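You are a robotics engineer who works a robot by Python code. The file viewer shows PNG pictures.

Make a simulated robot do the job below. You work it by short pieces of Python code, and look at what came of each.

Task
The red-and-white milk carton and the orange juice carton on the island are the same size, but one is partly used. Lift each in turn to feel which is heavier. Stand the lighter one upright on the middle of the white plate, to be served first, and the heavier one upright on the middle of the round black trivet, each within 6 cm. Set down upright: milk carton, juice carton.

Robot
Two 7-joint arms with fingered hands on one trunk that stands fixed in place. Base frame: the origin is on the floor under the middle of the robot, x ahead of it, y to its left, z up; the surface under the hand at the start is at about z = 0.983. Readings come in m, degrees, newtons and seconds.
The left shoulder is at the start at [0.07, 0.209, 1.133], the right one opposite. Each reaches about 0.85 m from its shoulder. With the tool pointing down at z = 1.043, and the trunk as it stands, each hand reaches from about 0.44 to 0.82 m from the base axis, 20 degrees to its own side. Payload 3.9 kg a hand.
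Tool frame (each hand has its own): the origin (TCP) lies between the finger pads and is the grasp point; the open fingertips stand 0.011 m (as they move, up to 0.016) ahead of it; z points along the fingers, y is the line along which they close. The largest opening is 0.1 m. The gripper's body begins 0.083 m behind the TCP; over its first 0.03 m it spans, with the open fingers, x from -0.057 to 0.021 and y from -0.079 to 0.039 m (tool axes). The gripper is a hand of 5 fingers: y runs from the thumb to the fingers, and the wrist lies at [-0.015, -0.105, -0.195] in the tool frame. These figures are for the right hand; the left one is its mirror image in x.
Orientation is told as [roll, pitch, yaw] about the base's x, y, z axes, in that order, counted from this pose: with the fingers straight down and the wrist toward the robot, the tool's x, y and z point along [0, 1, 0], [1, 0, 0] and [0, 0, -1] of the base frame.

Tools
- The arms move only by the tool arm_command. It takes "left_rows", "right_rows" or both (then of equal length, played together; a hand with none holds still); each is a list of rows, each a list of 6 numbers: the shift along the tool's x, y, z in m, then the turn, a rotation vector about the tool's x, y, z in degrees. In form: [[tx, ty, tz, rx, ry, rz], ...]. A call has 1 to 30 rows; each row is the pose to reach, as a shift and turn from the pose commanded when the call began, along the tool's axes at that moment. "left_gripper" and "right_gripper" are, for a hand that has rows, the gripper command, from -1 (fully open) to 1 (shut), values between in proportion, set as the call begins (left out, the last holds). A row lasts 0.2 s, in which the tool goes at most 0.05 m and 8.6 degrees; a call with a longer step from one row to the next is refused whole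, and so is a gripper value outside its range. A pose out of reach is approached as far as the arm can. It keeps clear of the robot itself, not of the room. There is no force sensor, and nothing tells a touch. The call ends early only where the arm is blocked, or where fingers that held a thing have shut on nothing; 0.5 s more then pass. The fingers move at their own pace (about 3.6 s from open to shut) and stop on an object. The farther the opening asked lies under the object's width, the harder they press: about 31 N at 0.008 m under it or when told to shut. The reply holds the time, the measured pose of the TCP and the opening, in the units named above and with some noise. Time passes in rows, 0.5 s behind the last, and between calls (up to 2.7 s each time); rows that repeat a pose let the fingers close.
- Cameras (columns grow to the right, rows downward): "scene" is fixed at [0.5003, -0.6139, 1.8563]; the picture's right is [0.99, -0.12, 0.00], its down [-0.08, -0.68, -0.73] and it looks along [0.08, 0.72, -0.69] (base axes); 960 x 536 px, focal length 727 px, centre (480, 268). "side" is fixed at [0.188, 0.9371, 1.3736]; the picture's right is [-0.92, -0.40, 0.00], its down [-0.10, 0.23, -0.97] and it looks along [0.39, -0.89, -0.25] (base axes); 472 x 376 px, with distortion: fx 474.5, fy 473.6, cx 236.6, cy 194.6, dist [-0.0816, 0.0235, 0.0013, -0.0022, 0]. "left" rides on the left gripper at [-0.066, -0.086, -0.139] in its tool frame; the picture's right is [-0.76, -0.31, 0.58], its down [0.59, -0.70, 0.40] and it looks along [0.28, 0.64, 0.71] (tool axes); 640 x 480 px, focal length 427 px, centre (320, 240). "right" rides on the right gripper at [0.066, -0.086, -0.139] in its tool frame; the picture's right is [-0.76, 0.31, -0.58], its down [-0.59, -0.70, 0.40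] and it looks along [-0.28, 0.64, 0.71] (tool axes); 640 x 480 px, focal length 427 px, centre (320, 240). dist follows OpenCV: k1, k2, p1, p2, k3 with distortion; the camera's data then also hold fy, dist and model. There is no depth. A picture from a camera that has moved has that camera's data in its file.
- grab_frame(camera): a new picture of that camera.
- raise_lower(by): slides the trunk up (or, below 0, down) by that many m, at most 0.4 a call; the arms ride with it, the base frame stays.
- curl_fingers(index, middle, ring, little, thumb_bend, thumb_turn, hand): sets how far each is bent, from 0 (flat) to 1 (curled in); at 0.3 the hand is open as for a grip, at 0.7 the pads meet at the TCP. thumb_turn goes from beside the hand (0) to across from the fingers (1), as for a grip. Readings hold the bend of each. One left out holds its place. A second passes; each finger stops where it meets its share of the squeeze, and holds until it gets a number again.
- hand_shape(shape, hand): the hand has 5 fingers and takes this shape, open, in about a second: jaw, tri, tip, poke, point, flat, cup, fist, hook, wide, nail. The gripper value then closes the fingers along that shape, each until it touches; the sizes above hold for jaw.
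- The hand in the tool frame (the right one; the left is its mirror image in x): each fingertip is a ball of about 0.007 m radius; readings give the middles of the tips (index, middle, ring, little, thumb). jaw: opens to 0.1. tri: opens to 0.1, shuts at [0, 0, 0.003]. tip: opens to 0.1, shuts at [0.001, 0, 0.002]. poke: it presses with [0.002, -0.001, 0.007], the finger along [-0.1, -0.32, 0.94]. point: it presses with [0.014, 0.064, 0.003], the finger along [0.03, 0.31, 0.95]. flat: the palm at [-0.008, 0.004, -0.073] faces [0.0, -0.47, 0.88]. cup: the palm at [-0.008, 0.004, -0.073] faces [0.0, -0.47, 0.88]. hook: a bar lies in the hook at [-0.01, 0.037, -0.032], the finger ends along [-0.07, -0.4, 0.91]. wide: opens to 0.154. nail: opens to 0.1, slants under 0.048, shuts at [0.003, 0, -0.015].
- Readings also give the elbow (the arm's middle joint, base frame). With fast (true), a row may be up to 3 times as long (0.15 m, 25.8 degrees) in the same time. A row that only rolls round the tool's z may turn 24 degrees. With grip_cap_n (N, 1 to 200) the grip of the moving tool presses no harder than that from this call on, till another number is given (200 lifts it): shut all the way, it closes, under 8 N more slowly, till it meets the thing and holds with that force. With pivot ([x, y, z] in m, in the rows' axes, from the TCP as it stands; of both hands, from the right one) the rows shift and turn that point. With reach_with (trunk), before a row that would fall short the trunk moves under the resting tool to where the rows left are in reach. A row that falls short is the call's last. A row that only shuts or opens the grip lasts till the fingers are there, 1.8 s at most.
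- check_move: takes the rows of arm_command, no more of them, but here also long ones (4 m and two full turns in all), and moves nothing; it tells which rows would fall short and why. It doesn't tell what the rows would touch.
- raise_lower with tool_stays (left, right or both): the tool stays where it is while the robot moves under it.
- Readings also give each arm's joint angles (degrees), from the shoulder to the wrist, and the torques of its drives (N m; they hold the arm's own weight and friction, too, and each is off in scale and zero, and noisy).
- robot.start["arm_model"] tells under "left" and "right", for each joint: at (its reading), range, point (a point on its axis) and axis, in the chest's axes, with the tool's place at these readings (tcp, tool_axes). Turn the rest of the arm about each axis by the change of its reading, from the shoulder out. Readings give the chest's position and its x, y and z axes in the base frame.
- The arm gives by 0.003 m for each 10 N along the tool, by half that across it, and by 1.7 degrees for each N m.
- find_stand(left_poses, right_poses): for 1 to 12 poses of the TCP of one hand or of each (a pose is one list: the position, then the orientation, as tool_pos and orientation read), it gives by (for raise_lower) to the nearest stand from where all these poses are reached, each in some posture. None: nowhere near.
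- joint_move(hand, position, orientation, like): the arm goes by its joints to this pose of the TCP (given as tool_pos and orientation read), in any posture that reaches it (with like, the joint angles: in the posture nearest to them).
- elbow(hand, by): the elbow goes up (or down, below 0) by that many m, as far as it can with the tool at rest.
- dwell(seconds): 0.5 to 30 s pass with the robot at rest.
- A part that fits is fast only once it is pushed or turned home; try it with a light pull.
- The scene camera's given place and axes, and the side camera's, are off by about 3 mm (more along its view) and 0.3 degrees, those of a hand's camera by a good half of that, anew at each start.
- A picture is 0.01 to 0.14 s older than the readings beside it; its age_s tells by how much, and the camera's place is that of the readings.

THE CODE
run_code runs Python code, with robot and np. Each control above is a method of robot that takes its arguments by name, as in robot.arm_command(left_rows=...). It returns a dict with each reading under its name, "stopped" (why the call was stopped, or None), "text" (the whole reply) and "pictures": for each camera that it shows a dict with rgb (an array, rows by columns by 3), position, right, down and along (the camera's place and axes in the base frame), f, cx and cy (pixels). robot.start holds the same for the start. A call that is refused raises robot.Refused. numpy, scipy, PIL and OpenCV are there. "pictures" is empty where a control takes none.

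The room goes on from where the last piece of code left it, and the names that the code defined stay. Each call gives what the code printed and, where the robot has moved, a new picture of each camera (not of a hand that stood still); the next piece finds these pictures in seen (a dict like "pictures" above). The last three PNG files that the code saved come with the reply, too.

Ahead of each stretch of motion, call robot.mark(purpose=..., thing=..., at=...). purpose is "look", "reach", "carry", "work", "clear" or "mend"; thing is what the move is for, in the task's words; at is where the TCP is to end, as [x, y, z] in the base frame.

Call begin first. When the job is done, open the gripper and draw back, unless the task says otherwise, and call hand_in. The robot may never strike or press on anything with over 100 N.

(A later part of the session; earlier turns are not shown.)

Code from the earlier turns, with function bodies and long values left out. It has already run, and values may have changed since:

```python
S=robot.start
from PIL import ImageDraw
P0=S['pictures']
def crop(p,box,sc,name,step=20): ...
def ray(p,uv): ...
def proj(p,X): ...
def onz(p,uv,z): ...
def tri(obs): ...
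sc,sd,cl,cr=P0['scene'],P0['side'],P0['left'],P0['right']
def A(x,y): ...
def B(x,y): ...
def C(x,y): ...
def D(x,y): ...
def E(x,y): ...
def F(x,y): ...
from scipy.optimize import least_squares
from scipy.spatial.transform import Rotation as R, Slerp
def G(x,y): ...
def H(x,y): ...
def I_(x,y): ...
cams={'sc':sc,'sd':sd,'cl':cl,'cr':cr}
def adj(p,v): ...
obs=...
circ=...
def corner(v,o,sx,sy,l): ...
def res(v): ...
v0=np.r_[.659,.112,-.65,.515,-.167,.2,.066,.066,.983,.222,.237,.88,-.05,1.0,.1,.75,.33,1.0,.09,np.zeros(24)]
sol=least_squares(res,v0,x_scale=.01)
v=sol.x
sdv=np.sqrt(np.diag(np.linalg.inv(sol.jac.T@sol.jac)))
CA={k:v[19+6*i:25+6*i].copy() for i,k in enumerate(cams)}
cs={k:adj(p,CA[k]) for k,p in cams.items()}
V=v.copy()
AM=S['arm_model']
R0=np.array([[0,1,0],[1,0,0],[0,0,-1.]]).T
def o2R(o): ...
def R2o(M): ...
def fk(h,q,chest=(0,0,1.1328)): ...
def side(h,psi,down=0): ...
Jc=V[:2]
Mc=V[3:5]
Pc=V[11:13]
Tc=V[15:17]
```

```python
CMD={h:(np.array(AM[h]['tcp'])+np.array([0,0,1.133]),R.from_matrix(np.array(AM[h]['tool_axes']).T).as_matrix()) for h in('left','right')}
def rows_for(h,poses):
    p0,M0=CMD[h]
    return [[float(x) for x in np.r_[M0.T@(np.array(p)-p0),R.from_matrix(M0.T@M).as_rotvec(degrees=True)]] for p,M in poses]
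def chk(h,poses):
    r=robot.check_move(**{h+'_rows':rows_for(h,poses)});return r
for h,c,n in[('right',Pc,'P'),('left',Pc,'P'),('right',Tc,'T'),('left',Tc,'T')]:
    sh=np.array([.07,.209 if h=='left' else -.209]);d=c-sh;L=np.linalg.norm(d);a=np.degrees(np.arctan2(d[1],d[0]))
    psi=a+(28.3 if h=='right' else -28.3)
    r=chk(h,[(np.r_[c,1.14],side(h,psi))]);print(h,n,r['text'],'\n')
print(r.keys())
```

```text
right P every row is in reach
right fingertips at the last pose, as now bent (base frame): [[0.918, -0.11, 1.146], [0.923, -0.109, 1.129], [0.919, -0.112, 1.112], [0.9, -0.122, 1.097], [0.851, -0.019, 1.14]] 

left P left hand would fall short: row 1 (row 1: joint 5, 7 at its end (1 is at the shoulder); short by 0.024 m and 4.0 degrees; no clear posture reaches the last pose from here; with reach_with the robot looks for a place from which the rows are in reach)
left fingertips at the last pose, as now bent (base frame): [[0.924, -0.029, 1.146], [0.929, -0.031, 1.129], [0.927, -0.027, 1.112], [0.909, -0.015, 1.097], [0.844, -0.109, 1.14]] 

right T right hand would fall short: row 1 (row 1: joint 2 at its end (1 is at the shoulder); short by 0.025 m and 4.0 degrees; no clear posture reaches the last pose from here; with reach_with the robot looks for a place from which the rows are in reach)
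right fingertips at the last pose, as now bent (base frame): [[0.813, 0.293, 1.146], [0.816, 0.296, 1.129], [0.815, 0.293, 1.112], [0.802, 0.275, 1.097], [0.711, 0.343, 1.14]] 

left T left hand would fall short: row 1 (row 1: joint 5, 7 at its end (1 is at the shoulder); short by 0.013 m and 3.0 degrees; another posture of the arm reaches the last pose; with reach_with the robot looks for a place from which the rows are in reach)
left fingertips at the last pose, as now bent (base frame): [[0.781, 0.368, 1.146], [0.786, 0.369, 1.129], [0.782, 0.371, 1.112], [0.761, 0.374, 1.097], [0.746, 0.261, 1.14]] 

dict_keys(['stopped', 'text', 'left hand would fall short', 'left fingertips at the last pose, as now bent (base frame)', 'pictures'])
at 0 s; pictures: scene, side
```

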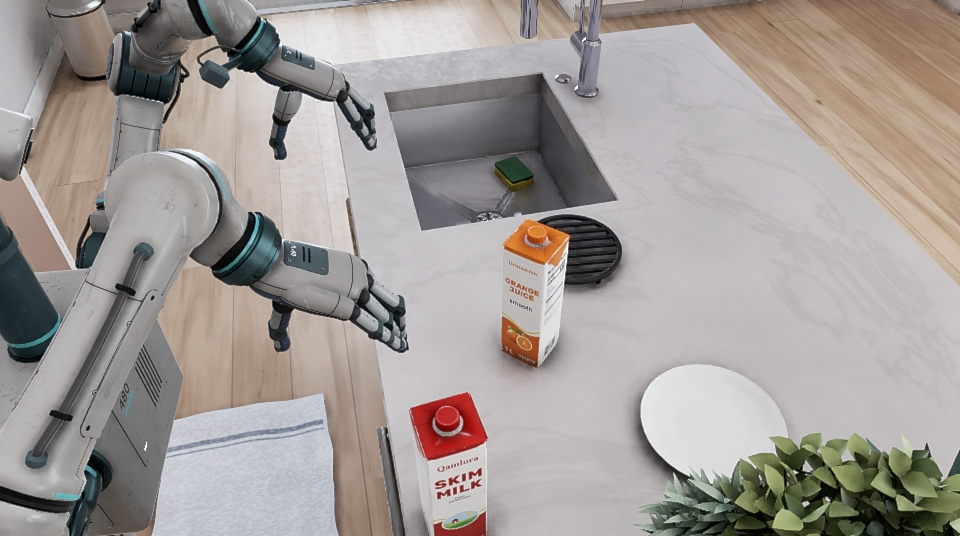

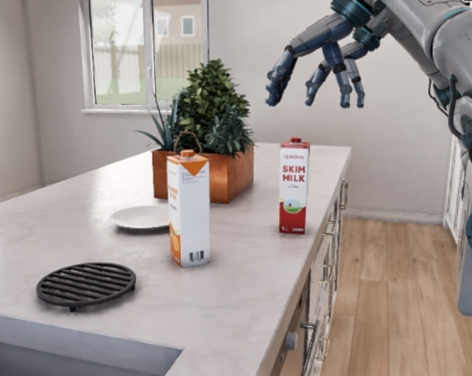

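```python
r=robot.grab_frame(camera='side');print(r['text'],r.keys())
def swivel(h,q,chest=(0,0,1.1328)):
    p,M,pts,ax=fk(h,q,chest);s,e,w=pts[1],pts[3],pts[5];n=(w-s)/np.linalg.norm(w-s)
    dn=np.array([0,0,-1.]);dn=dn-n*(dn@n);dn/=np.linalg.norm(dn);out=np.cross(n,dn)*(1 if h=='left' else -1)
    return np.degrees(np.arctan2((e-s)@out,(e-s)@dn))
def ik(h,p,M,sw,q0,chest=(0,0,1.1328),lim=True):
    rg=np.array(AM[h]['range'])
    def f(q):
        pp,MM,_,_=fk(h,q,chest)
        return np.r_[(pp-p)*1000,R.from_matrix(M.T@MM).as_rotvec(degrees=True)*3,(swivel(h,q,chest)-sw)*.05]
    s=least_squares(f,np.clip(q0,rg[:,0]+.1,rg[:,1]-.1),bounds=(rg[:,0],rg[:,1]) if lim else (-np.inf,np.inf),max_nfev=60)
    return s.x,np.linalg.norm(s.fun[:6])
print([swivel(h,AM[h]['at']) for h in AM])
keys=[('right','M102',Mc,102.5),('right','M12',Mc,12.5),('right','J51',Jc,50.9),('right','P',Pc,38),('left','J',Jc,-39.1),('left','T',Tc,-25),('left','M',Mc,-77.5)]
def wrap(a):return (a+180)%360-180
for h,n,c,psi in keys:
    for sw in(30,60,90,120):
        out=[]
        for j6 in(50,-50):
            q,e=ik(h,np.r_[c,1.13],side(h,psi),sw,[60,30,50,80,0,j6,0],lim=False)
            out.append((wrap(q).round(0).tolist(),round(e,1)))
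        print(h,n,sw,out,fk(h,q)[2][3].round(2))
```

```text
taken dict_keys(['stopped', 'text', 'taken', 'pictures'])
[np.float64(108.97776276009952), np.float64(111.60896990530019)]
right M102 30 [([18.0, 54.0, 179.0, 107.0, -34.0, -64.0, 50.0], np.float64(0.4)), ([-161.0, 144.0, 9.0, 107.0, -47.0, -80.0, 65.0], np.float64(0.0))] [ 0.17 -0.38  0.93]
right M102 60 [([21.0, 68.0, 167.0, 107.0, -18.0, -53.0, 35.0], np.float64(0.4)), ([-161.0, 118.0, -7.0, 107.0, -26.0, -58.0, 42.0], np.float64(0.0))] [ 0.14 -0.46  1.01]
right M102 90 [([93.0, 83.0, 84.0, 107.0, 15.0, -48.0, 8.0], np.float64(0.0)), ([80.0, 83.0, 98.0, 107.0, 13.0, -48.0, 10.0], np.float64(0.0))] [ 0.13 -0.49  1.13]
right M102 120 [([155.0, 63.0, 8.0, 107.0, 57.0, -58.0, -17.0], np.float64(0.0)), ([-25.0, 117.0, -172.0, 107.0, 57.0, -58.0, -17.0], np.float64(0.0))] [ 0.15 -0.46  1.24]
right M12 30 [([39.0, 47.0, 132.0, 144.0, -73.0, 129.0, -72.0], np.float64(0.6)), ([55.0, 54.0, 118.0, 144.0, -69.0, 136.0, -67.0], np.float64(0.4))] [ 0.23 -0.43  1.04]
right M12 60 [([41.0, 48.0, 130.0, 144.0, -72.0, 130.0, -72.0], np.float64(0.0)), ([56.0, 55.0, 117.0, 144.0, -69.0, 137.0, -66.0], np.float64(0.4))] [ 0.23 -0.43  1.04]
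right M12 90 [([89.0, 58.0, 87.0, 144.0, -58.0, 142.0, -54.0], np.float64(0.0)), ([89.0, 58.0, 87.0, 144.0, -58.0, 142.0, -54.0], np.float64(0.0))] [ 0.25 -0.44  1.13]
right M12 120 [([134.0, 46.0, 46.0, 144.0, -30.0, 134.0, -21.0], np.float64(0.0)), ([134.0, 46.0, 46.0, 144.0, -30.0, 134.0, -21.0], np.float64(0.0))] [ 0.24 -0.4   1.27]
right J51 30 [([43.0, 3.0, 137.0, 100.0, -38.0, 63.0, -63.0], np.float64(0.0)), ([43.0, 3.0, 137.0, 100.0, -38.0, 63.0, -63.0], np.float64(0.0))] [ 0.28 -0.2   0.94]
right J51 60 [([63.0, 18.0, 115.0, 100.0, -32.0, 71.0, -42.0], np.float64(0.0)), ([63.0, 18.0, 115.0, 100.0, -32.0, 71.0, -42.0], np.float64(0.0))] [ 0.33 -0.27  1.02]
right J51 90 [([89.0, 23.0, 89.0, 100.0, -23.0, 74.0, -19.0], np.float64(0.0)), ([89.0, 23.0, 89.0, 100.0, -23.0, 74.0, -19.0], np.float64(0.0))] [ 0.35 -0.29  1.13]
right J51 120 [([114.0, 17.0, 63.0, 100.0, -12.0, 73.0, 5.0], np.float64(0.0)), ([114.0, 17.0, 63.0, 100.0, -12.0, 73.0, 5.0], np.float64(0.0))] [ 0.34 -0.27  1.23]
right P 30 [([69.0, 2.0, 148.0, 42.0, -29.0, 28.0, -47.0], np.float64(0.0)), ([69.0, 2.0, 148.0, 42.0, -29.0, 28.0, -47.0], np.float64(0.0))] [ 0.35 -0.2   1.05]
right P 60 [([77.0, 10.0, 120.0, 42.0, -21.0, 31.0, -26.0], np.float64(0.0)), ([77.0, 10.0, 120.0, 42.0, -21.0, 31.0, -26.0], np.float64(0.0))] [ 0.35 -0.23  1.08]
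right P 90 [([88.0, 13.0, 90.0, 42.0, -12.0, 33.0, -5.0], np.float64(0.0)), ([88.0, 13.0, 90.0, 42.0, -12.0, 33.0, -5.0], np.float64(0.0))] [ 0.36 -0.24  1.12]
right P 120 [([100.0, 10.0, 60.0, 42.0, -2.0, 32.0, 16.0], np.float64(0.0)), ([100.0, 10.0, 60.0, 42.0, -2.0, 32.0, 16.0], np.float64(0.0))] [ 0.36 -0.23  1.17]
left J 30 [([28.0, 23.0, 158.0, 118.0, -25.0, 63.0, -72.0], np.float64(0.0)), ([50.0, 49.0, 131.0, 118.0, -25.0, 67.0, -41.0], np.float64(0.6))] [0.24 0.41 1.02]
left J 60 [([-133.0, 134.0, -45.0, 118.0, -25.0, 67.0, -44.0], np.float64(0.0)), ([47.0, 46.0, 135.0, 118.0, -25.0, 67.0, -44.0], np.float64(0.0))] [0.24 0.4  1.  ]
left J 90 [([88.0, 57.0, 89.0, 118.0, -22.0, 69.0, -17.0], np.float64(0.0)), ([88.0, 57.0, 89.0, 118.0, -22.0, 69.0, -17.0], np.float64(0.0))] [0.25 0.44 1.13]
left J 120 [([129.0, 46.0, 44.0, 118.0, -18.0, 70.0, 10.0], np.float64(0.0)), ([129.0, 46.0, 44.0, 118.0, -18.0, 70.0, 10.0], np.float64(0.0))] [0.25 0.4  1.25]
left T 30 [([-142.0, 150.0, -11.0, 91.0, -15.0, 46.0, -70.0], np.float64(0.0)), ([38.0, 30.0, 169.0, 91.0, -15.0, 46.0, -70.0], np.float64(0.0))] [0.25 0.35 0.95]
left T 60 [([-130.0, 129.0, -39.0, 91.0, -16.0, 48.0, -40.0], np.float64(0.0)), ([50.0, 51.0, 141.0, 91.0, -16.0, 48.0, -40.0], np.float64(0.0))] [0.24 0.42 1.02]
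left T 90 [([87.0, 61.0, 91.0, 91.0, -16.0, 49.0, -10.0], np.float64(0.0)), ([87.0, 61.0, 91.0, 91.0, -16.0, 49.0, -10.0], np.float64(0.0))] [0.24 0.45 1.13]
left T 120 [([-55.0, 129.0, -140.0, 91.0, -15.0, 50.0, 18.0], np.float64(0.0)), ([125.0, 51.0, 40.0, 91.0, -15.0, 50.0, 18.0], np.float64(0.0))] [0.24 0.42 1.23]
left M 30 [([34.0, 10.0, 135.0, 120.0, -10.0, 56.0, -78.0], np.float64(0.0)), ([34.0, 10.0, 135.0, 120.0, -10.0, 56.0, -78.0], np.float64(0.0))] [0.25 0.24 0.91]
left M 60 [([58.0, 26.0, 116.0, 120.0, -14.0, 55.0, -45.0], np.float64(0.0)), ([58.0, 26.0, 116.0, 120.0, -14.0, 55.0, -45.0], np.float64(0.0))] [0.31 0.31 1.  ]
left M 90 [([89.0, 32.0, 88.0, 120.0, -19.0, 56.0, -13.0], np.float64(0.0)), ([89.0, 32.0, 88.0, 120.0, -19.0, 56.0, -13.0], np.float64(0.0))] [0.33 0.34 1.13]
left M 120 [([119.0, 25.0, 61.0, 120.0, -23.0, 59.0, 19.0], np.float64(0.0)), ([119.0, 25.0, 61.0, 120.0, -23.0, 59.0, 19.0], np.float64(0.0))] [0.32 0.31 1.25]
at 0 s; pictures: none, as the robot has not moved
```

```python
def short(r):return r['text'].split('\n')[0][:420]
def gp(c,h,psi,dn,z,off=0.005):
    M=side(h,psi,dn);p=np.radians(psi)
    return (np.r_[np.array(c)-off*np.array([np.cos(p),np.sin(p)]),z],M)
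for psi in(12.5,102.5):
  for dn in(0,10,15,20,25):
    path=[gp(Mc,'right',psi,dn,1.30),gp(Mc,'right',psi,dn,1.15),gp(Mc,'right',psi,dn,1.20),gp(Pc,'right',39,dn,1.20),gp(Pc,'right',39,dn,1.155),gp(Pc,'right',39,dn,1.18,.09)]
    print(psi,dn,short(chk('right',path)))
for dn in(0,20,35,50,65):
    path=[gp(Jc,'left',-39.1,dn,1.28,.05),gp(Jc,'left',-39.1,dn,1.16),gp(Jc,'left',-39.1,dn,1.21),gp(Tc,'left',-35,dn,1.21),gp(Tc,'left',-35,dn,1.175)]
    print('left',dn,short(chk('left',path)))
```

```text
12.5 0 right hand would fall short: row 2 (row 2: joint 4 at its end (1 is at the shoulder); short by 0.051 m and 0.0 degrees; another posture of the arm reaches the last pose; with reach_with the robot looks for a place from which the rows are in reach)
12.5 10 right hand would fall short: row 2 (row 2: joint 4 at its end (1 is at the shoulder); short by 0.01 m and 0.0 degrees; another posture of the arm reaches the last pose; with reach_with the robot looks for a place from which the rows are in reach)
12.5 15 every row is in reach
12.5 20 every row is in reach
12.5 25 every row is in reach
102.5 0 right hand would fall short: row 2 (row 2: joint 3, 7 at its end (1 is at the shoulder); short by 0.036 m and 0.0 degrees; another posture of the arm reaches the last pose; with reach_with the robot looks for a place from which the rows are in reach)
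102.5 10 every row is in reach
102.5 15 every row is in reach
102.5 20 every row is in reach
102.5 25 every row is in reach
left 0 every row is in reach
left 20 every row is in reach
left 35 every row is in reach
left 50 every row is in reach
left 65 every row is in reach
at 0 s; pictures: scene, side
```

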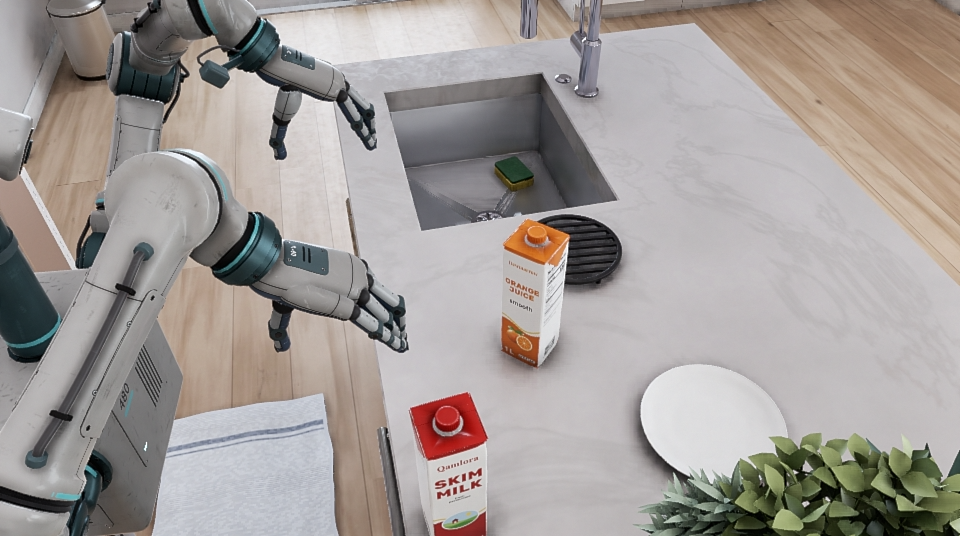

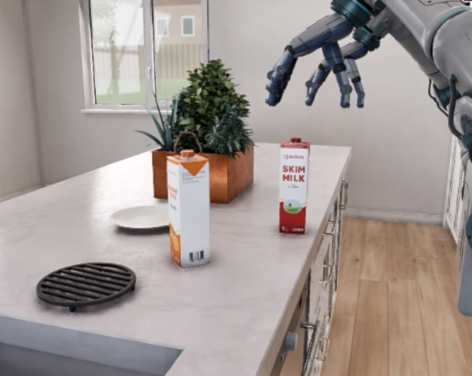

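```python
def scan(h,pose,sgn,sws=(30,50,70,90,110,130,150)):
    rg=np.array(AM[h]['range']);o=[]
    for sw in sws:
        best=None
        for j5,j7 in((0,0),(-130,150),(130,-150),(-130,-150),(130,150)):
            q,e=ik(h,*pose,sw,[sw,40,180-sw,100,j5,70*sgn,j7],lim=False);q=wrap(q)
            if e<.3 and q[5]*sgn>0 and abs(q[1])<90 and q[3]>11:best=q;break
        if best is not None:o.append(f"sw{sw}:{best.round(0).astype(int).tolist()} m{np.minimum(best-rg[:,0],rg[:,1]-best).min():.0f}")
    return '\n   '.join(o)
for dn in(20,35,50):
    print('LJ',dn,'\n  ',scan('left',gp(Jc,'left',-39.1,dn,1.16),-1,(50,70,90,110)))
    print('LT',dn,'\n  ',scan('left',gp(Tc,'left',-45,dn,1.18),-1,(50,70,90,110)))
for dn in(20,):
    print('RM',dn,'\n  ',scan('right',gp(Mc,'right',12.5,dn,1.15),1,(50,80,110)))
    print('RM102',dn,'\n  ',scan('right',gp(Mc,'right',102.5,dn,1.15),1,(50,80,110)))
    print('RP',dn,'\n  ',scan('right',gp(Pc,'right',39,dn,1.16),1,(50,80,110)))
```

```text
LJ 20 
   sw50:[53, 37, 146, 116, -136, -92, 148] m1
   sw70:[71, 50, 125, 116, -131, -85, 161] m11
   sw90:[99, 56, 93, 116, -128, -76, 172] m-0
   sw110:[129, 52, 60, 116, -126, -65, -176] m-4
LT 20 
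   sw50:[64, 49, 149, 79, -111, -56, 100] m-2
   sw70:[80, 59, 121, 79, -105, -44, 105] m26
   sw90:[107, 62, 82, 79, -99, -31, 110] m62
   sw110:[131, 56, 47, 79, -93, -18, 113] m39
LJ 35 
   sw50:[63, 33, 143, 109, -120, -111, 145] m4
   sw70:[79, 45, 123, 109, -113, -100, 153] m19
   sw90:[104, 51, 95, 109, -107, -87, 159] m13
   sw110:[130, 48, 65, 109, -104, -72, 164] m8
LT 35 
   sw50:[75, 46, 142, 72, -107, -74, 98] m5
   sw70:[90, 54, 115, 72, -97, -62, 100] m32
   sw90:[112, 56, 82, 72, -87, -50, 101] m58
   sw110:[131, 51, 51, 72, -74, -37, 98] m39
LJ 50 
   sw50:[116, 43, 86, 99, -89, -95, 151] m21
   sw70:[87, 38, 121, 99, -98, -116, 150] m22
   sw90:[107, 43, 96, 99, -91, -101, 151] m21
   sw110:[129, 41, 70, 99, -85, -84, 150] m22
LT 50 
   sw50:[85, 39, 136, 62, -105, -89, 95] m11
   sw70:[98, 46, 111, 62, -93, -79, 96] m36
   sw90:[114, 47, 83, 62, -81, -68, 96] m56
   sw110:[128, 43, 56, 62, -67, -56, 92] m42
RM 20 
   sw50:[46, 34, 144, 142, -87, 167, -129] m-3
   sw80:[78, 54, 117, 142, -50, 158, -92] m2
   sw110:[130, 55, 68, 142, -5, 129, -45] m2
RM102 20 
   sw50:[33, 57, 174, 106, 93, 78, -162] m-27
   sw80:[69, 80, 124, 106, 129, 57, -172] m0
   sw110:[164, 67, 15, 106, 173, 50, 160] m-9
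RP 20 
   sw50:[85, 6, 131, 37, 5, 48, -80] m16
   sw80:[94, 10, 101, 37, 26, 43, -66] m33
   sw110:[104, 9, 71, 37, 48, 35, -54] m32
at 0 s; pictures: none, as the robot has not moved
```

```python
from scipy.ndimage import gaussian_filter1d
LOG=[]
def plan(h,wps,v=0.04,w=7.8,blend=0.02,start=None,ramp=2.5):
    """flowing path through waypoints (corners rounded), eased at both ends"""
    P=[start or CMD[h]]+list(wps)
    seg=[max(np.linalg.norm(b[0]-a[0])/v,np.degrees(R.from_matrix(a[1].T@b[1]).magnitude())/w,1e-3) for a,b in zip(P,P[1:])]
    s=np.r_[0,np.cumsum(seg)];u=np.linspace(0,s[-1],600)
    pos=np.c_[[np.interp(u,s,[p[0][k] for p in P]) for k in range(3)]].T
    qs=Slerp(s,R.from_matrix([p[1] for p in P]))(np.clip(u,0,s[-1])).as_quat()
    for i in range(1,len(qs)):
        if qs[i]@qs[i-1]<0:qs[i]*=-1
    X=np.c_[pos,qs]
    if len(wps)>1 and blend:
        sg=blend/v/(u[1]-u[0]);n=599
        X=gaussian_filter1d(np.pad(X,((n,n),(0,0)),mode='reflect',reflect_type='odd'),sg,axis=0)[n:-n]
    N=int(np.ceil(s[-1]+ramp));t=np.linspace(0,N,1000)
    vel=np.minimum(1,np.minimum(t,N-t)/ramp);c=np.cumsum(vel);c=c/c[-1]*s[-1]
    uu=np.interp(np.arange(1,N+1),t,c)
    Y=np.c_[[np.interp(uu,u,X[:,k]) for k in range(7)]].T
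    out=[(y[:3],R.from_quat(y[3:]).as_matrix()) for y in Y];out[-1]=P[-1]
    return out
def show(r,h):
    print('t',r['t'],'stopped',r['stopped'],'chest',r['chest position'])
    for k in('tool_pos','orientation','width','bend','joint angles','joint torques','elbow'):print(' ',k,r[h+'_'+k])
    print('  cmd',CMD[h][0],R2o(CMD[h][1]).round(1),'err mm',((np.array(r[h+'_tool_pos'])-CMD[h][0])*1000).round(1),'rot',R.from_matrix(o2R(r[h+'_orientation'])@CMD[h][1].T).as_rotvec(degrees=True).round(2))
    ex=[k for k in r if k not in S and k!='pictures']
    for k in ex:print('  !',k,r[k])
def go(h,poses,tag='',**kw):
    r=robot.arm_command(**{h+'_rows':rows_for(h,poses)},**kw)
    CMD[h]=poses[-1];LOG.append((tag,{k:x for k,x in r.items() if k!='pictures'}));show(r,h);return r
TIPS=np.array([[0.006,0.056,0],[-0.011,0.057,0.004],[-0.028,0.058,0],[-0.043,0.054,-0.021],[0,-0.058,0.003],
 [0.01,0.055,-.03],[-.045,.05,-.05],[0,-.055,-.03],[0,-.05,-.06],[.015,.004,-.08],[-.05,.004,-.08],[.015,.033,-.066],[-.05,.033,-.066]])
def boxd(X,c,yaw,z0=.984,hh=.236):
    Rz=R.from_euler('z',yaw,degrees=True).as_matrix();L=(X-np.r_[c,z0+hh/2])@Rz
    d=np.abs(L)-[.0335,.033,hh/2];return np.linalg.norm(np.maximum(d,0),axis=1)+np.minimum(d.max(1),0)
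def clear(h,poses,c,yaw,z0=.984):
    T=TIPS*([1,1,1] if h=='right' else [-1,1,1])
    return np.array([boxd(T@M.T+p,c,yaw,z0).min()-.008 for p,M in poses]).round(3)
LOG.append(('start',{k:x for k,x in S.items() if k!='pictures'}))
preM=gp(Mc,'right',12.5,20,1.255,.035);gM=gp(Mc,'right',12.5,20,1.155,.004)
p1=plan('right',[preM]);p2=plan('right',[gM],v=.025,start=preM)
print(len(p1),len(p2),clear('right',p1+p2,Mc,12.5));print(short(chk('right',p1+p2)))
```

```text
16 7 [0.078 0.077 0.075 0.072 0.068 0.063 0.058 0.052 0.046 0.04  0.034 0.029 0.025 0.022 0.021 0.021 0.019 0.017 0.015 0.015 0.014 0.014 0.014]
every row is in reach
at 0 s; pictures: scene, side
```

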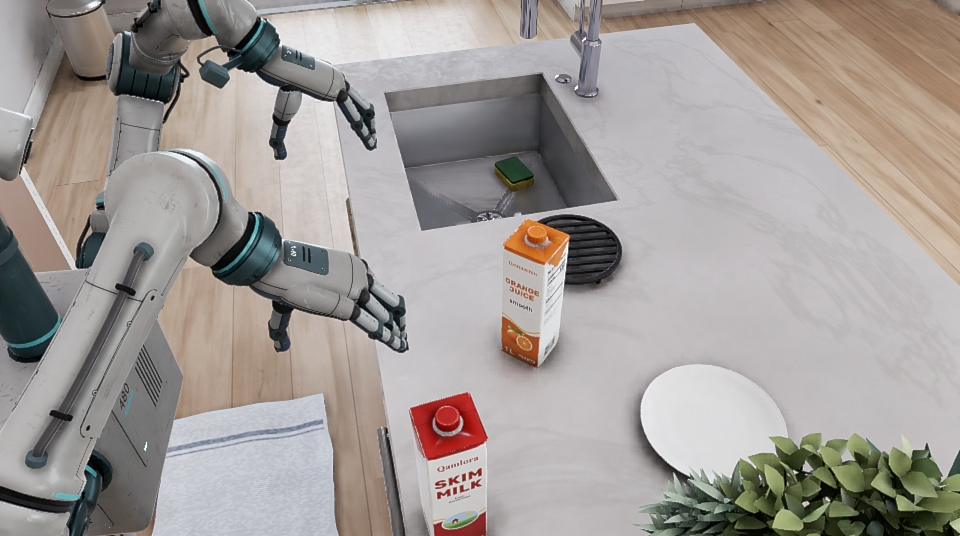

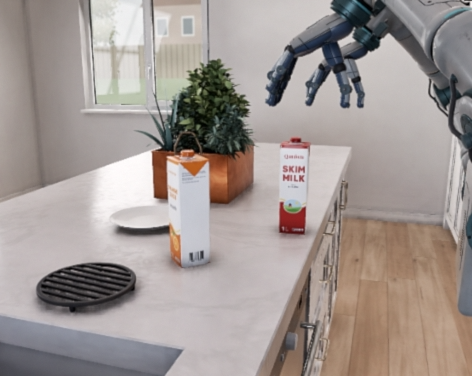

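```python
def mark(p,t,at):robot.mark(purpose=p,thing=t,at=[float(x) for x in at])
mark('reach','milk carton',gM[0])
r=go('right',p1,'preM')
def boxpts(c,yaw,z0=.984,Rm=None):
    Rz=R.from_euler('z',yaw,degrees=True).as_matrix() if Rm is None else Rm
    return np.array([[sx*.033,sy*.0324,z] for z in(0,.221) for sx,sy in((-1,-1),(1,-1),(1,1),(-1,1))])@Rz.T+np.r_[c[:2],z0]
ED=[(0,1),(1,2),(2,3),(3,0),(4,5),(5,6),(6,7),(7,4),(0,4),(1,5),(2,6),(3,7)]
def cam(pics,n):
    return adj(pics[n],CA[{'scene':'sc','side':'sd'}[n]]) if n in('scene','side') else pics[n]
def overlay(p,boxes,name,box=None,s=2):
    box=box or (0,0,p['rgb'].shape[1],p['rgb'].shape[0])
    im=crop(p,box,s,None);d=ImageDraw.Draw(im)
    for Bx in boxes:
        u=(proj(p,Bx)-box[:2])*s
        for a,b in ED:d.line([tuple(u[a]),tuple(u[b])],fill=(0,255,0))
    im.save(name)
overlay(r['pictures']['right'],[boxpts(Mc,12.5),boxpts(Jc,-39.1)],'a.png')
```

```text
t 3.6 stopped None chest [0.0001, 0.0001, 1.1325]
  tool_pos [0.48, -0.1717, 1.2547]
  orientation [70.1, 0.2, -77.4]
  width 0.0997
  bend [0.3, 0.3, 0.3, 0.3, 0.3, 0.98]
  joint angles [150.0, 56.4, 71.4, 137.6, 16.7, 126.5, -53.6]
  joint torques [7.83, -4.25, 4.54, -4.78, -0.97, -0.59, 0.11]
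  elbow [0.1706, -0.4353, 1.2854]
  cmd [ 0.4802 -0.1737  1.255 ] [ 70.    0.  -77.5] err mm [-0.2  2.  -0.3] rot [ 0.22 -0.05  0.1 ]
  ! right joints allow a turn about the tool's z of [220.0, -20.0]
Traceback (most recent call last):
  File "code13", line 18, in <module>
    overlay(r['pictures']['right'],[boxpts(Mc,12.5),boxpts(Jc,-39.1)],'a.png')
            ~~~~~~~~~~~~~^^^^^^^^^
KeyError: 'right'
at 4 s; pictures: scene, right, side
```

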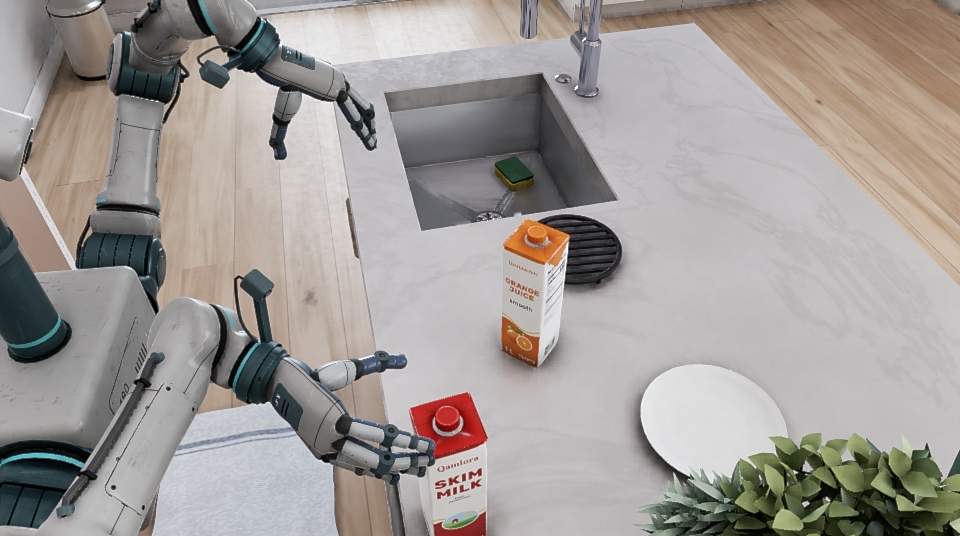

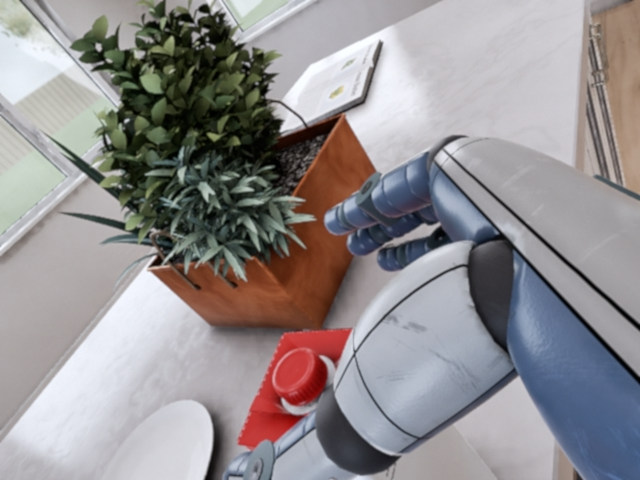

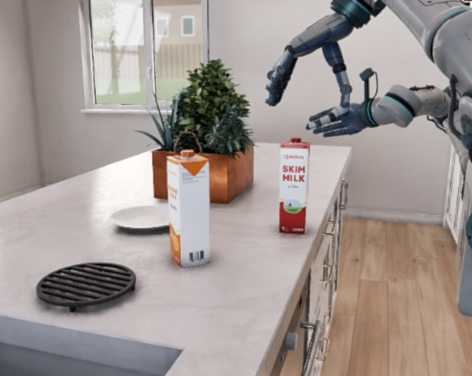

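```python
overlay(seen['right'],[boxpts(Mc,12.5)],'a.png',(200,280,420,480),4)
print(onz(seen['right'],(293,370),1.2195),onz(seen['right'],(284,332),1.205),onz(seen['right'],(238,443),1.205),boxpts(Mc,12.5)[5:7])
```

```text
[ 0.5123 -0.1628  1.2195] [ 0.5519 -0.1888  1.205 ] [ 0.5367 -0.1244  1.205 ] [[ 0.5536 -0.1906  1.205 ]
 [ 0.5396 -0.1274  1.205 ]]
at 4 s; pictures: a.png
```

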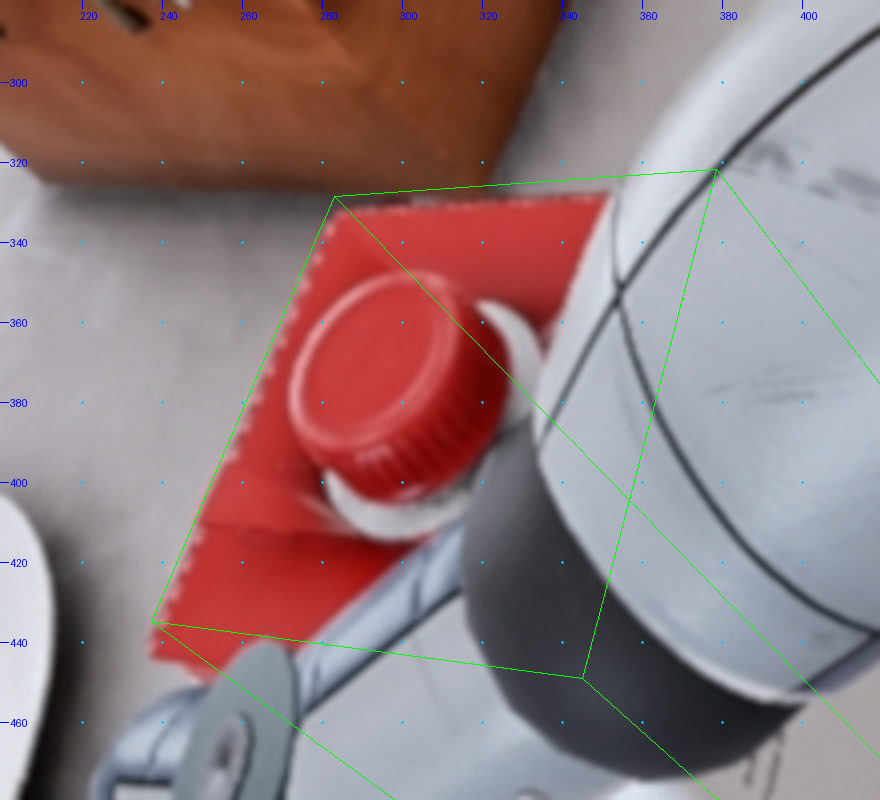

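```python
Mc=np.array([0.5138,-0.1652])
gM=gp(Mc,'right',12.5,20,1.155,.004)
p2=plan('right',[gM],v=.025)
c_=short(chk('right',p2));print(c_)
if c_.startswith('every'):
    r=go('right',p2,'M_open')
    if not r['stopped']:
        r=go('right',[gM],'M_closed',right_gripper=1);print(r['right_fingertips'])
```

```text
every row is in reach
t 5.5 stopped None chest [-0.0, 0.0008, 1.1331]
  tool_pos [0.5101, -0.1673, 1.1535]
  orientation [70.1, 0.2, -77.3]
  width 0.0997
  bend [0.3, 0.3, 0.3, 0.3, 0.3, 0.98]
  joint angles [137.5, 53.4, 61.9, 141.7, 1.7, 124.4, -39.4]
  joint torques [9.43, -3.08, 5.03, -3.79, -1.06, -0.45, 0.14]
  elbow [0.2071, -0.4245, 1.2673]
  cmd [ 0.5099 -0.1661  1.155 ] [ 70.    0.  -77.5] err mm [ 0.2 -1.2 -1.5] rot [ 0.22 -0.05  0.2 ]
  ! right joints allow a turn about the tool's z of [240.0, -10.0]
t 7.8 stopped None chest [-0.0, 0.0006, 1.1331]
  tool_pos [0.5098, -0.1676, 1.1533]
  orientation [70.0, 0.2, -77.3]
  width 0.059
  bend [0.45, 0.45, 0.46, 0.49, 0.48, 0.99]
  joint angles [137.5, 53.5, 61.9, 141.7, 1.8, 124.4, -39.5]
  joint torques [10.11, -3.97, 5.11, -3.91, -1.31, -0.42, 0.22]
  elbow [0.2071, -0.4245, 1.2673]
  cmd [ 0.5099 -0.1661  1.155 ] [ 70.    0.  -77.5] err mm [-0.1 -1.5 -1.7] rot [0.2  0.04 0.2 ]
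  ! right joints allow a turn about the tool's z of [240.0, -10.0]
[[0.0061, 0.0386, 0.0039], [-0.0113, 0.0386, 0.0041], [-0.0276, 0.0378, 0.0016], [-0.0428, 0.0359, -0.0131], [0.0015, -0.0386, 0.0032]]
at 8 s; pictures: scene, right, side
```

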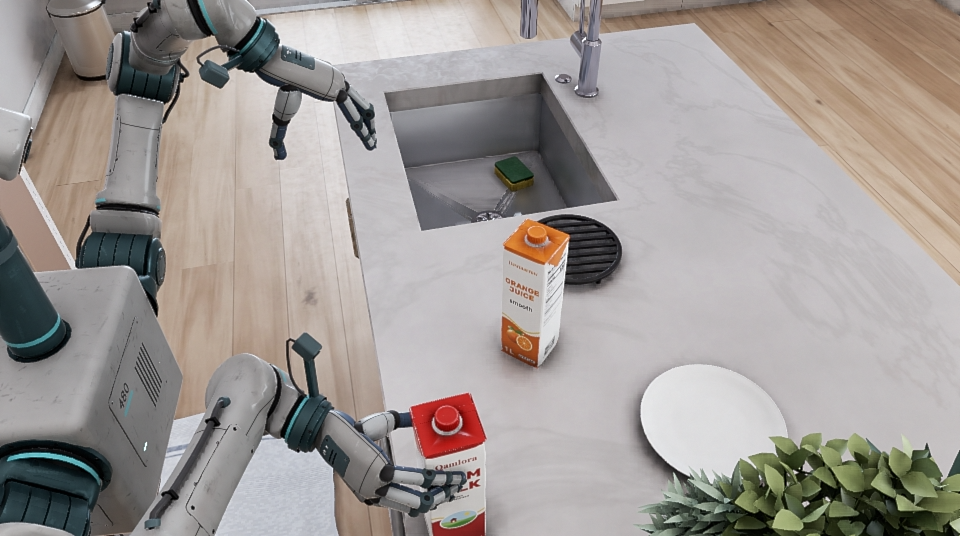

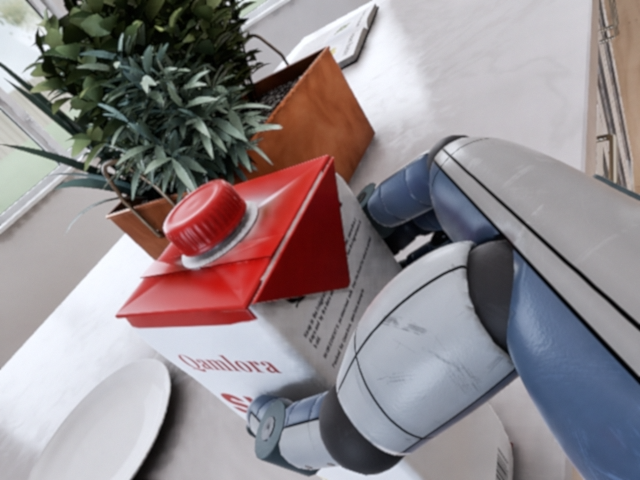

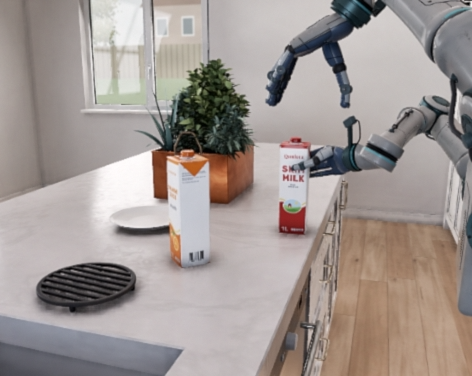

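```python
PM_closed=dict(seen)
upM=(gM[0]+[0,0,.055],gM[1])
mark('work','milk carton',upM[0])
r=go('right',plan('right',[upM],v=.018),'M_up')
def lever(h,q,off=(0,0,0.004)):
    p,M,pts,ax=fk(h,q);c=p+M@np.array(off)
    return np.array([np.cross(ax[i],c-pts[i])[2] for i in range(7)])*9.81
for tag,x in LOG:print(tag,np.array(x['right_joint torques']),'per kg',lever('right',x['right_joint angles']).round(2))
print(np.array([x['left_joint torques'] for t,x in LOG]))
```

```text
t 9.5 stopped None chest [0.0009, 0.0003, 1.1337]
  tool_pos [0.5091, -0.166, 1.2097]
  orientation [70.0, 0.2, -77.4]
  width 0.0574
  bend [0.45, 0.45, 0.45, 0.5, 0.5, 1.0]
  joint angles [142.8, 53.8, 67.5, 137.5, 10.3, 123.5, -46.3]
  joint torques [11.22, -4.12, 6.84, -5.69, -2.18, -1.02, 0.24]
  elbow [0.1955, -0.423, 1.2805]
  cmd [ 0.5099 -0.1661  1.21  ] [ 70.    0.  -77.5] err mm [-0.8  0.1 -0.3] rot [0.2  0.04 0.1 ]
  ! right joints allow a turn about the tool's z of [210.0, -20.0]
start [ 8.62 -3.5   4.06 -5.42 -0.55 -0.55  0.21] per kg [ 3.39  0.81  2.66 -2.64 -0.72 -0.85  0.09]
preM [ 7.83 -4.25  4.54 -4.78 -0.97 -0.59  0.11] per kg [ 4.06  0.31  3.48 -2.3  -2.15 -1.1   0.36]
M_open [ 9.43 -3.08  5.03 -3.79 -1.06 -0.45  0.14] per kg [ 4.35  0.32  3.67 -1.84 -2.09 -0.74  0.36]
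M_closed [10.11 -3.97  5.11 -3.91 -1.31 -0.42  0.22] per kg [ 4.35  0.31  3.67 -1.84 -2.09 -0.74  0.36]
M_up [11.22 -4.12  6.84 -5.69 -2.18 -1.02  0.24] per kg [ 4.34  0.34  3.66 -2.11 -2.14 -0.92  0.36]
[[ 6.69 -5.06  3.89 -5.22 -0.52  0.09  0.14]
 [ 6.84 -4.87  3.72 -5.37 -0.51  0.09  0.09]
 [ 6.84 -5.3   3.8  -5.21 -0.52  0.08  0.1 ]
 [ 6.86 -5.34  3.72 -5.21 -0.52  0.08  0.12]
 [ 6.76 -4.99  3.72 -5.21 -0.52  0.07  0.12]]
at 9 s; pictures: scene, right, side
```

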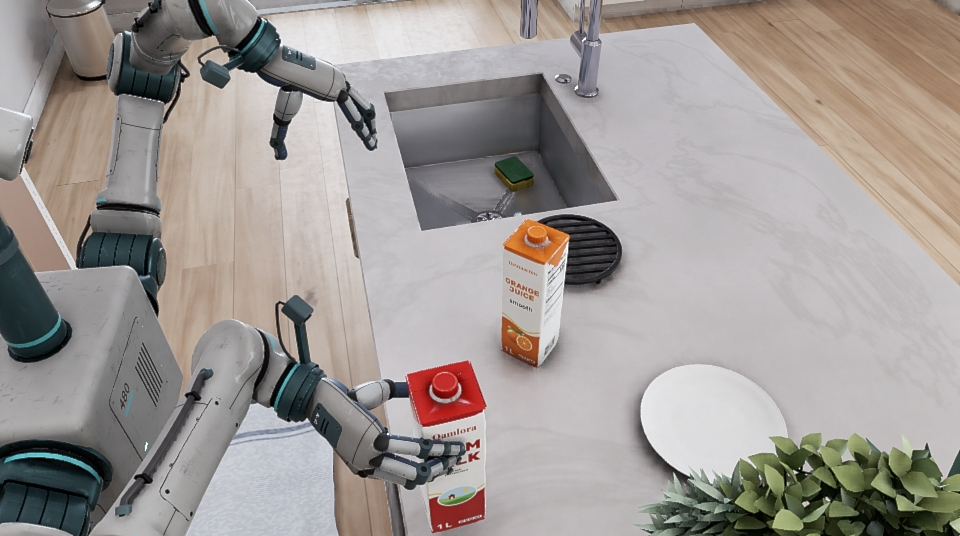

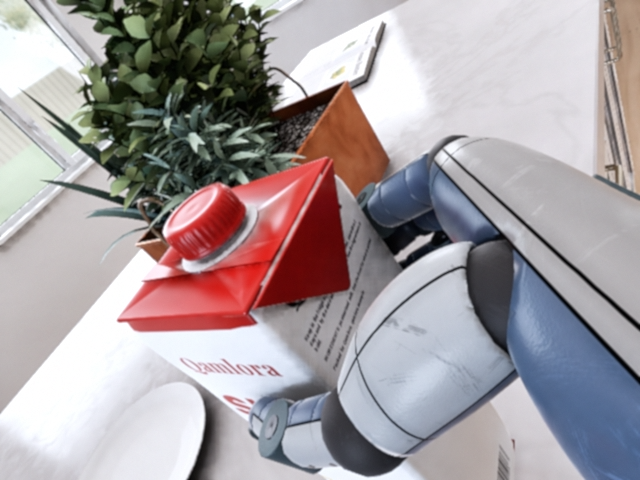

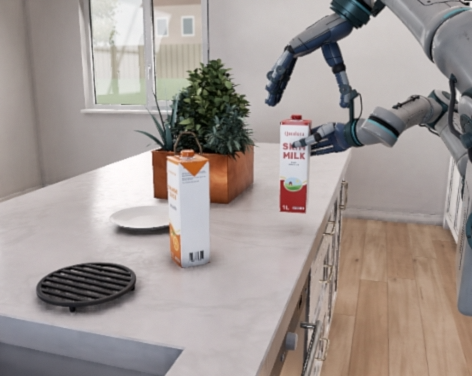

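```python
PM_up=dict(seen)
DN=25
preJ=gp(Jc,'left',-39.1,DN,1.215,.065);gJ=gp(Jc,'left',-39.1,DN,1.152,.003)
upJ=(gJ[0]+[0,0,.055],gJ[1])
p1=plan('left',[preJ]);p2=plan('left',[gJ],v=.025,start=preJ)
print(len(p1),len(p2),clear('left',p1+p2,Jc,-39.1))
c_=short(chk('left',p1+p2+[upJ,gp(Tc,'left',-39.1,DN,1.21,.003),gp(Tc,'left',-39.1,DN,1.17,.003),gp(Tc,'left',-39.1,DN,1.23,.12)]));print(c_)
if c_.startswith('every'):
    mark('reach','juice carton',gJ[0])
    r=go('left',p1,'preJ')
```

```text
13 7 [0.195 0.184 0.166 0.148 0.131 0.115 0.098 0.082 0.065 0.048 0.035 0.03  0.029 0.027 0.021 0.015 0.015 0.014 0.014 0.014]
every row is in reach
t 13.1 stopped None chest [0.0004, -0.0, 1.1324]
  tool_pos [0.6062, 0.1546, 1.2167]
  orientation [-65.0, -0.2, 50.9]
  width 0.0999
  bend [0.3, 0.3, 0.3, 0.3, 0.3, 0.98]
  joint angles [134.8, 62.6, 68.4, 121.4, -107.3, -72.5, 165.8]
  joint torques [11.48, -4.17, 7.63, -3.63, -0.8, 0.05, 0.01]
  elbow [0.1899, 0.4523, 1.2338]
  cmd [0.6063 0.1545 1.215 ] [-65.   -0.   50.9] err mm [-0.1  0.1  1.7] rot [ 0.16 -0.13 -0.  ]
  ! left joints allow a turn about the tool's z of [50.0, -10.0]
at 13 s; pictures: scene, left, side
```

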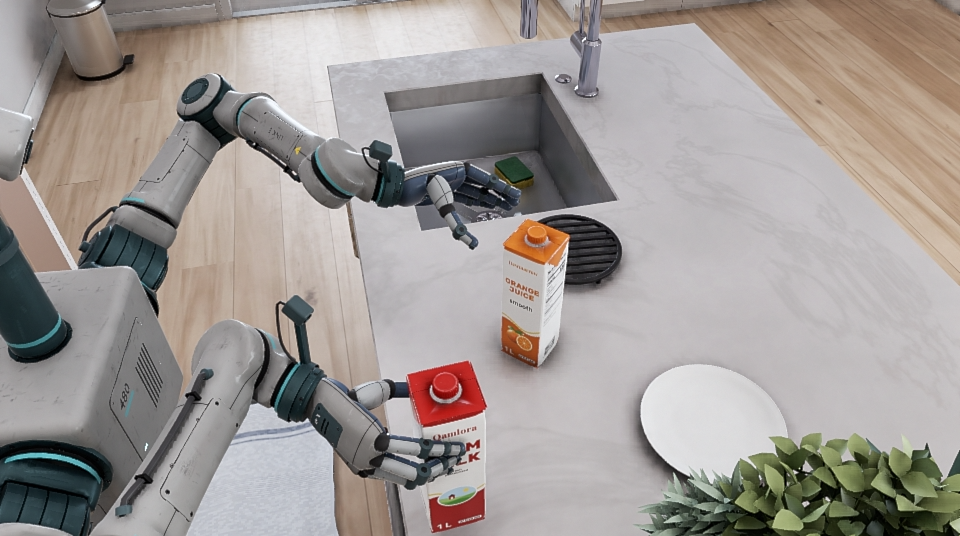

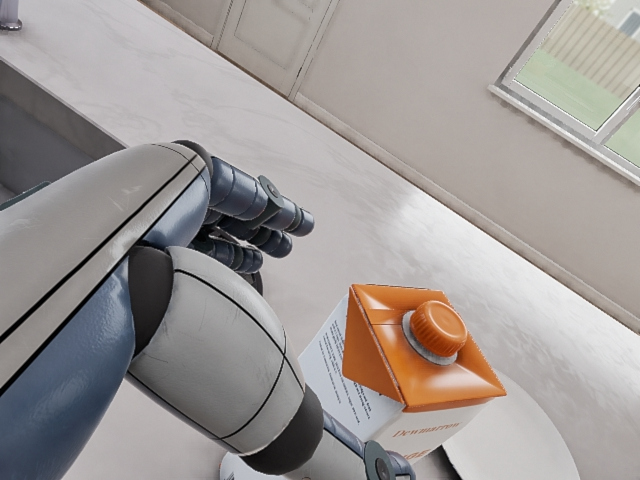

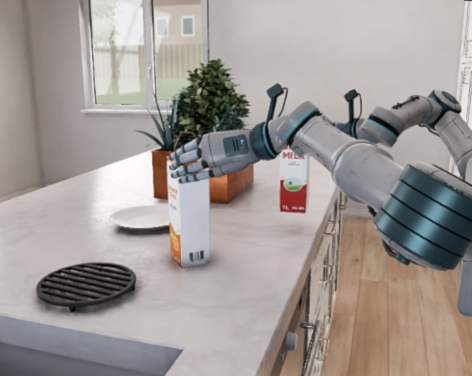

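```python
PJ_pre=dict(seen)
overlay(seen['left'],[boxpts(Jc,-39.1)],'a.png',(280,260,530,480),4)
print([onz(seen['left'],u,1.205) for u in[(406,405),(506,394),(441,290),(351,284)]],'\n',boxpts(Jc,-39.1)[4:])
p2=plan('left',[gJ],v=.025)
print(short(chk('left',p2+[upJ,gp(Tc,'left',-39.1,DN,1.21,.003),gp(Tc,'left',-39.1,DN,1.17,.003)])))
```

```text
[array([0.6086, 0.1106, 1.205 ]), array([0.6589, 0.0687, 1.205 ]), array([0.7006, 0.1187, 1.205 ]), array([0.6495, 0.1597, 1.205 ])] 
 [[0.6107 0.1092 1.205 ]
 [0.662  0.0675 1.205 ]
 [0.7028 0.1178 1.205 ]
 [0.6516 0.1595 1.205 ]]
every row is in reach
at 13 s; pictures: scene, side, a.png
```

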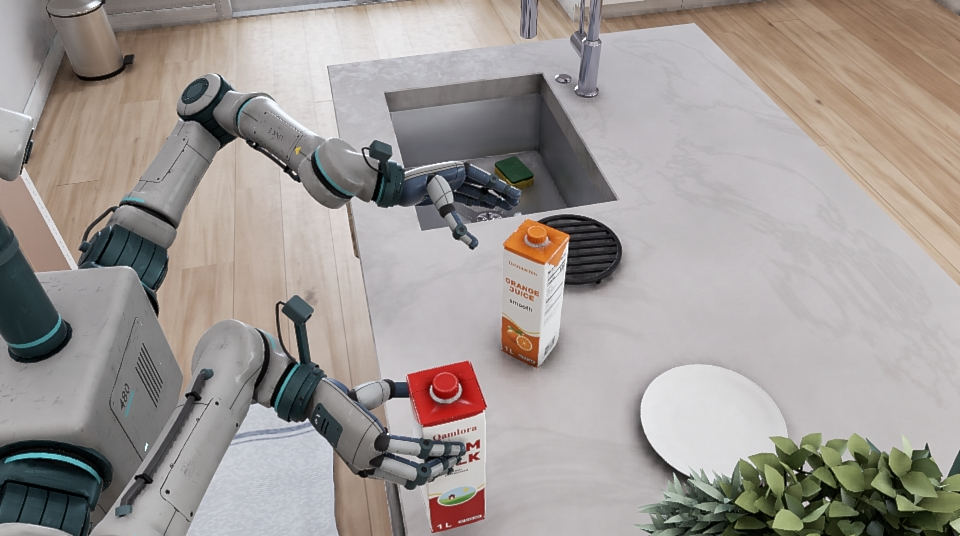

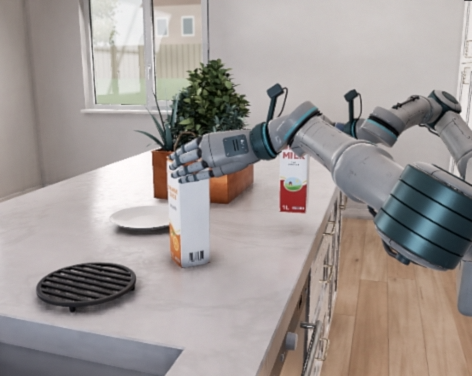

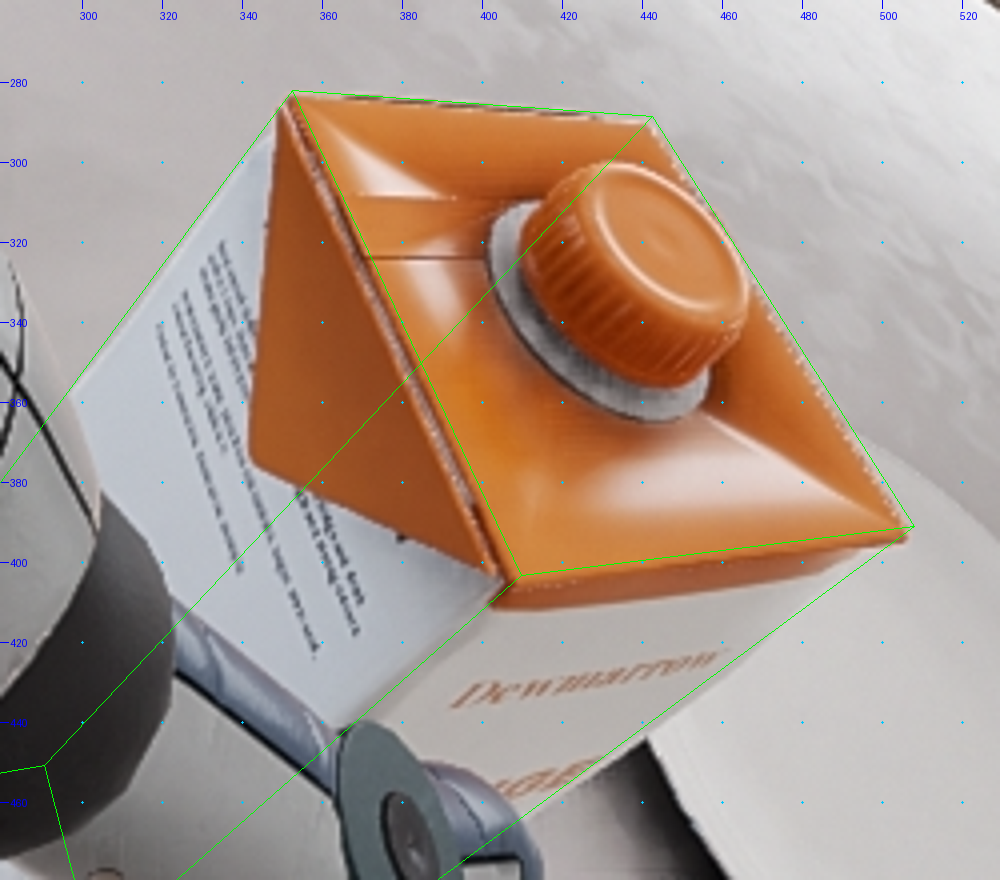

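```python
Jc=np.array([0.6560,0.1137])
gJ=gp(Jc,'left',-39.1,DN,1.152,.003);upJ=(gJ[0]+[0,0,.055],gJ[1])
r=go('left',plan('left',[gJ],v=.025),'J_open')
if not r['stopped']:
    r=go('left',[gJ],'J_closed',left_gripper=1);print(r['left_fingertips'])
print(r['right_width'],r['right_fingertips'])
```

```text
t 14.9 stopped None chest [0.0001, -0.0008, 1.1328]
  tool_pos [0.6537, 0.1166, 1.1527]
  orientation [-65.0, -0.2, 50.9]
  width 0.0999
  bend [0.3, 0.3, 0.3, 0.3, 0.3, 0.98]
  joint angles [114.3, 54.1, 77.8, 114.7, -120.8, -73.3, 172.5]
  joint torques [13.15, -2.78, 7.98, -2.43, -0.99, -0.05, 0.03]
  elbow [0.2473, 0.4222, 1.2064]
  cmd [0.6537 0.1156 1.152 ] [-65.   -0.   50.9] err mm [0.  1.  0.7] rot [ 0.16 -0.13 -0.  ]
  ! left joints allow a turn about the tool's z of [40.0, 0.0]
t 17.7 stopped None chest [0.0002, -0.0005, 1.1328]
  tool_pos [0.6541, 0.1164, 1.1526]
  orientation [-65.1, 0.1, 50.8]
  width 0.0584
  bend [0.44, 0.46, 0.46, 0.49, 0.47, 0.99]
  joint angles [114.3, 53.9, 77.8, 114.6, -120.4, -73.3, 172.5]
  joint torques [14.63, -3.49, 9.36, -2.28, -1.09, 0.17, -0.02]
  elbow [0.2473, 0.4222, 1.2064]
  cmd [0.6537 0.1156 1.152 ] [-65.   -0.   50.9] err mm [0.4 0.8 0.6] rot [-0.14 -0.01 -0.1 ]
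  ! left joints allow a turn about the tool's z of [40.0, 0.0]
[[-0.0056, 0.0385, 0.0035], [0.0113, 0.0374, 0.0036], [0.0265, 0.0372, 0.0009], [0.0432, 0.0358, -0.0136], [-0.0015, -0.0388, 0.0036]]
0.058 [[0.0047, 0.0401, 0.0039], [-0.012, 0.0373, 0.0036], [-0.0276, 0.0378, 0.0016], [-0.0423, 0.0359, -0.013], [0.0006, -0.0385, 0.0041]]
at 18 s; pictures: scene, left, side
```

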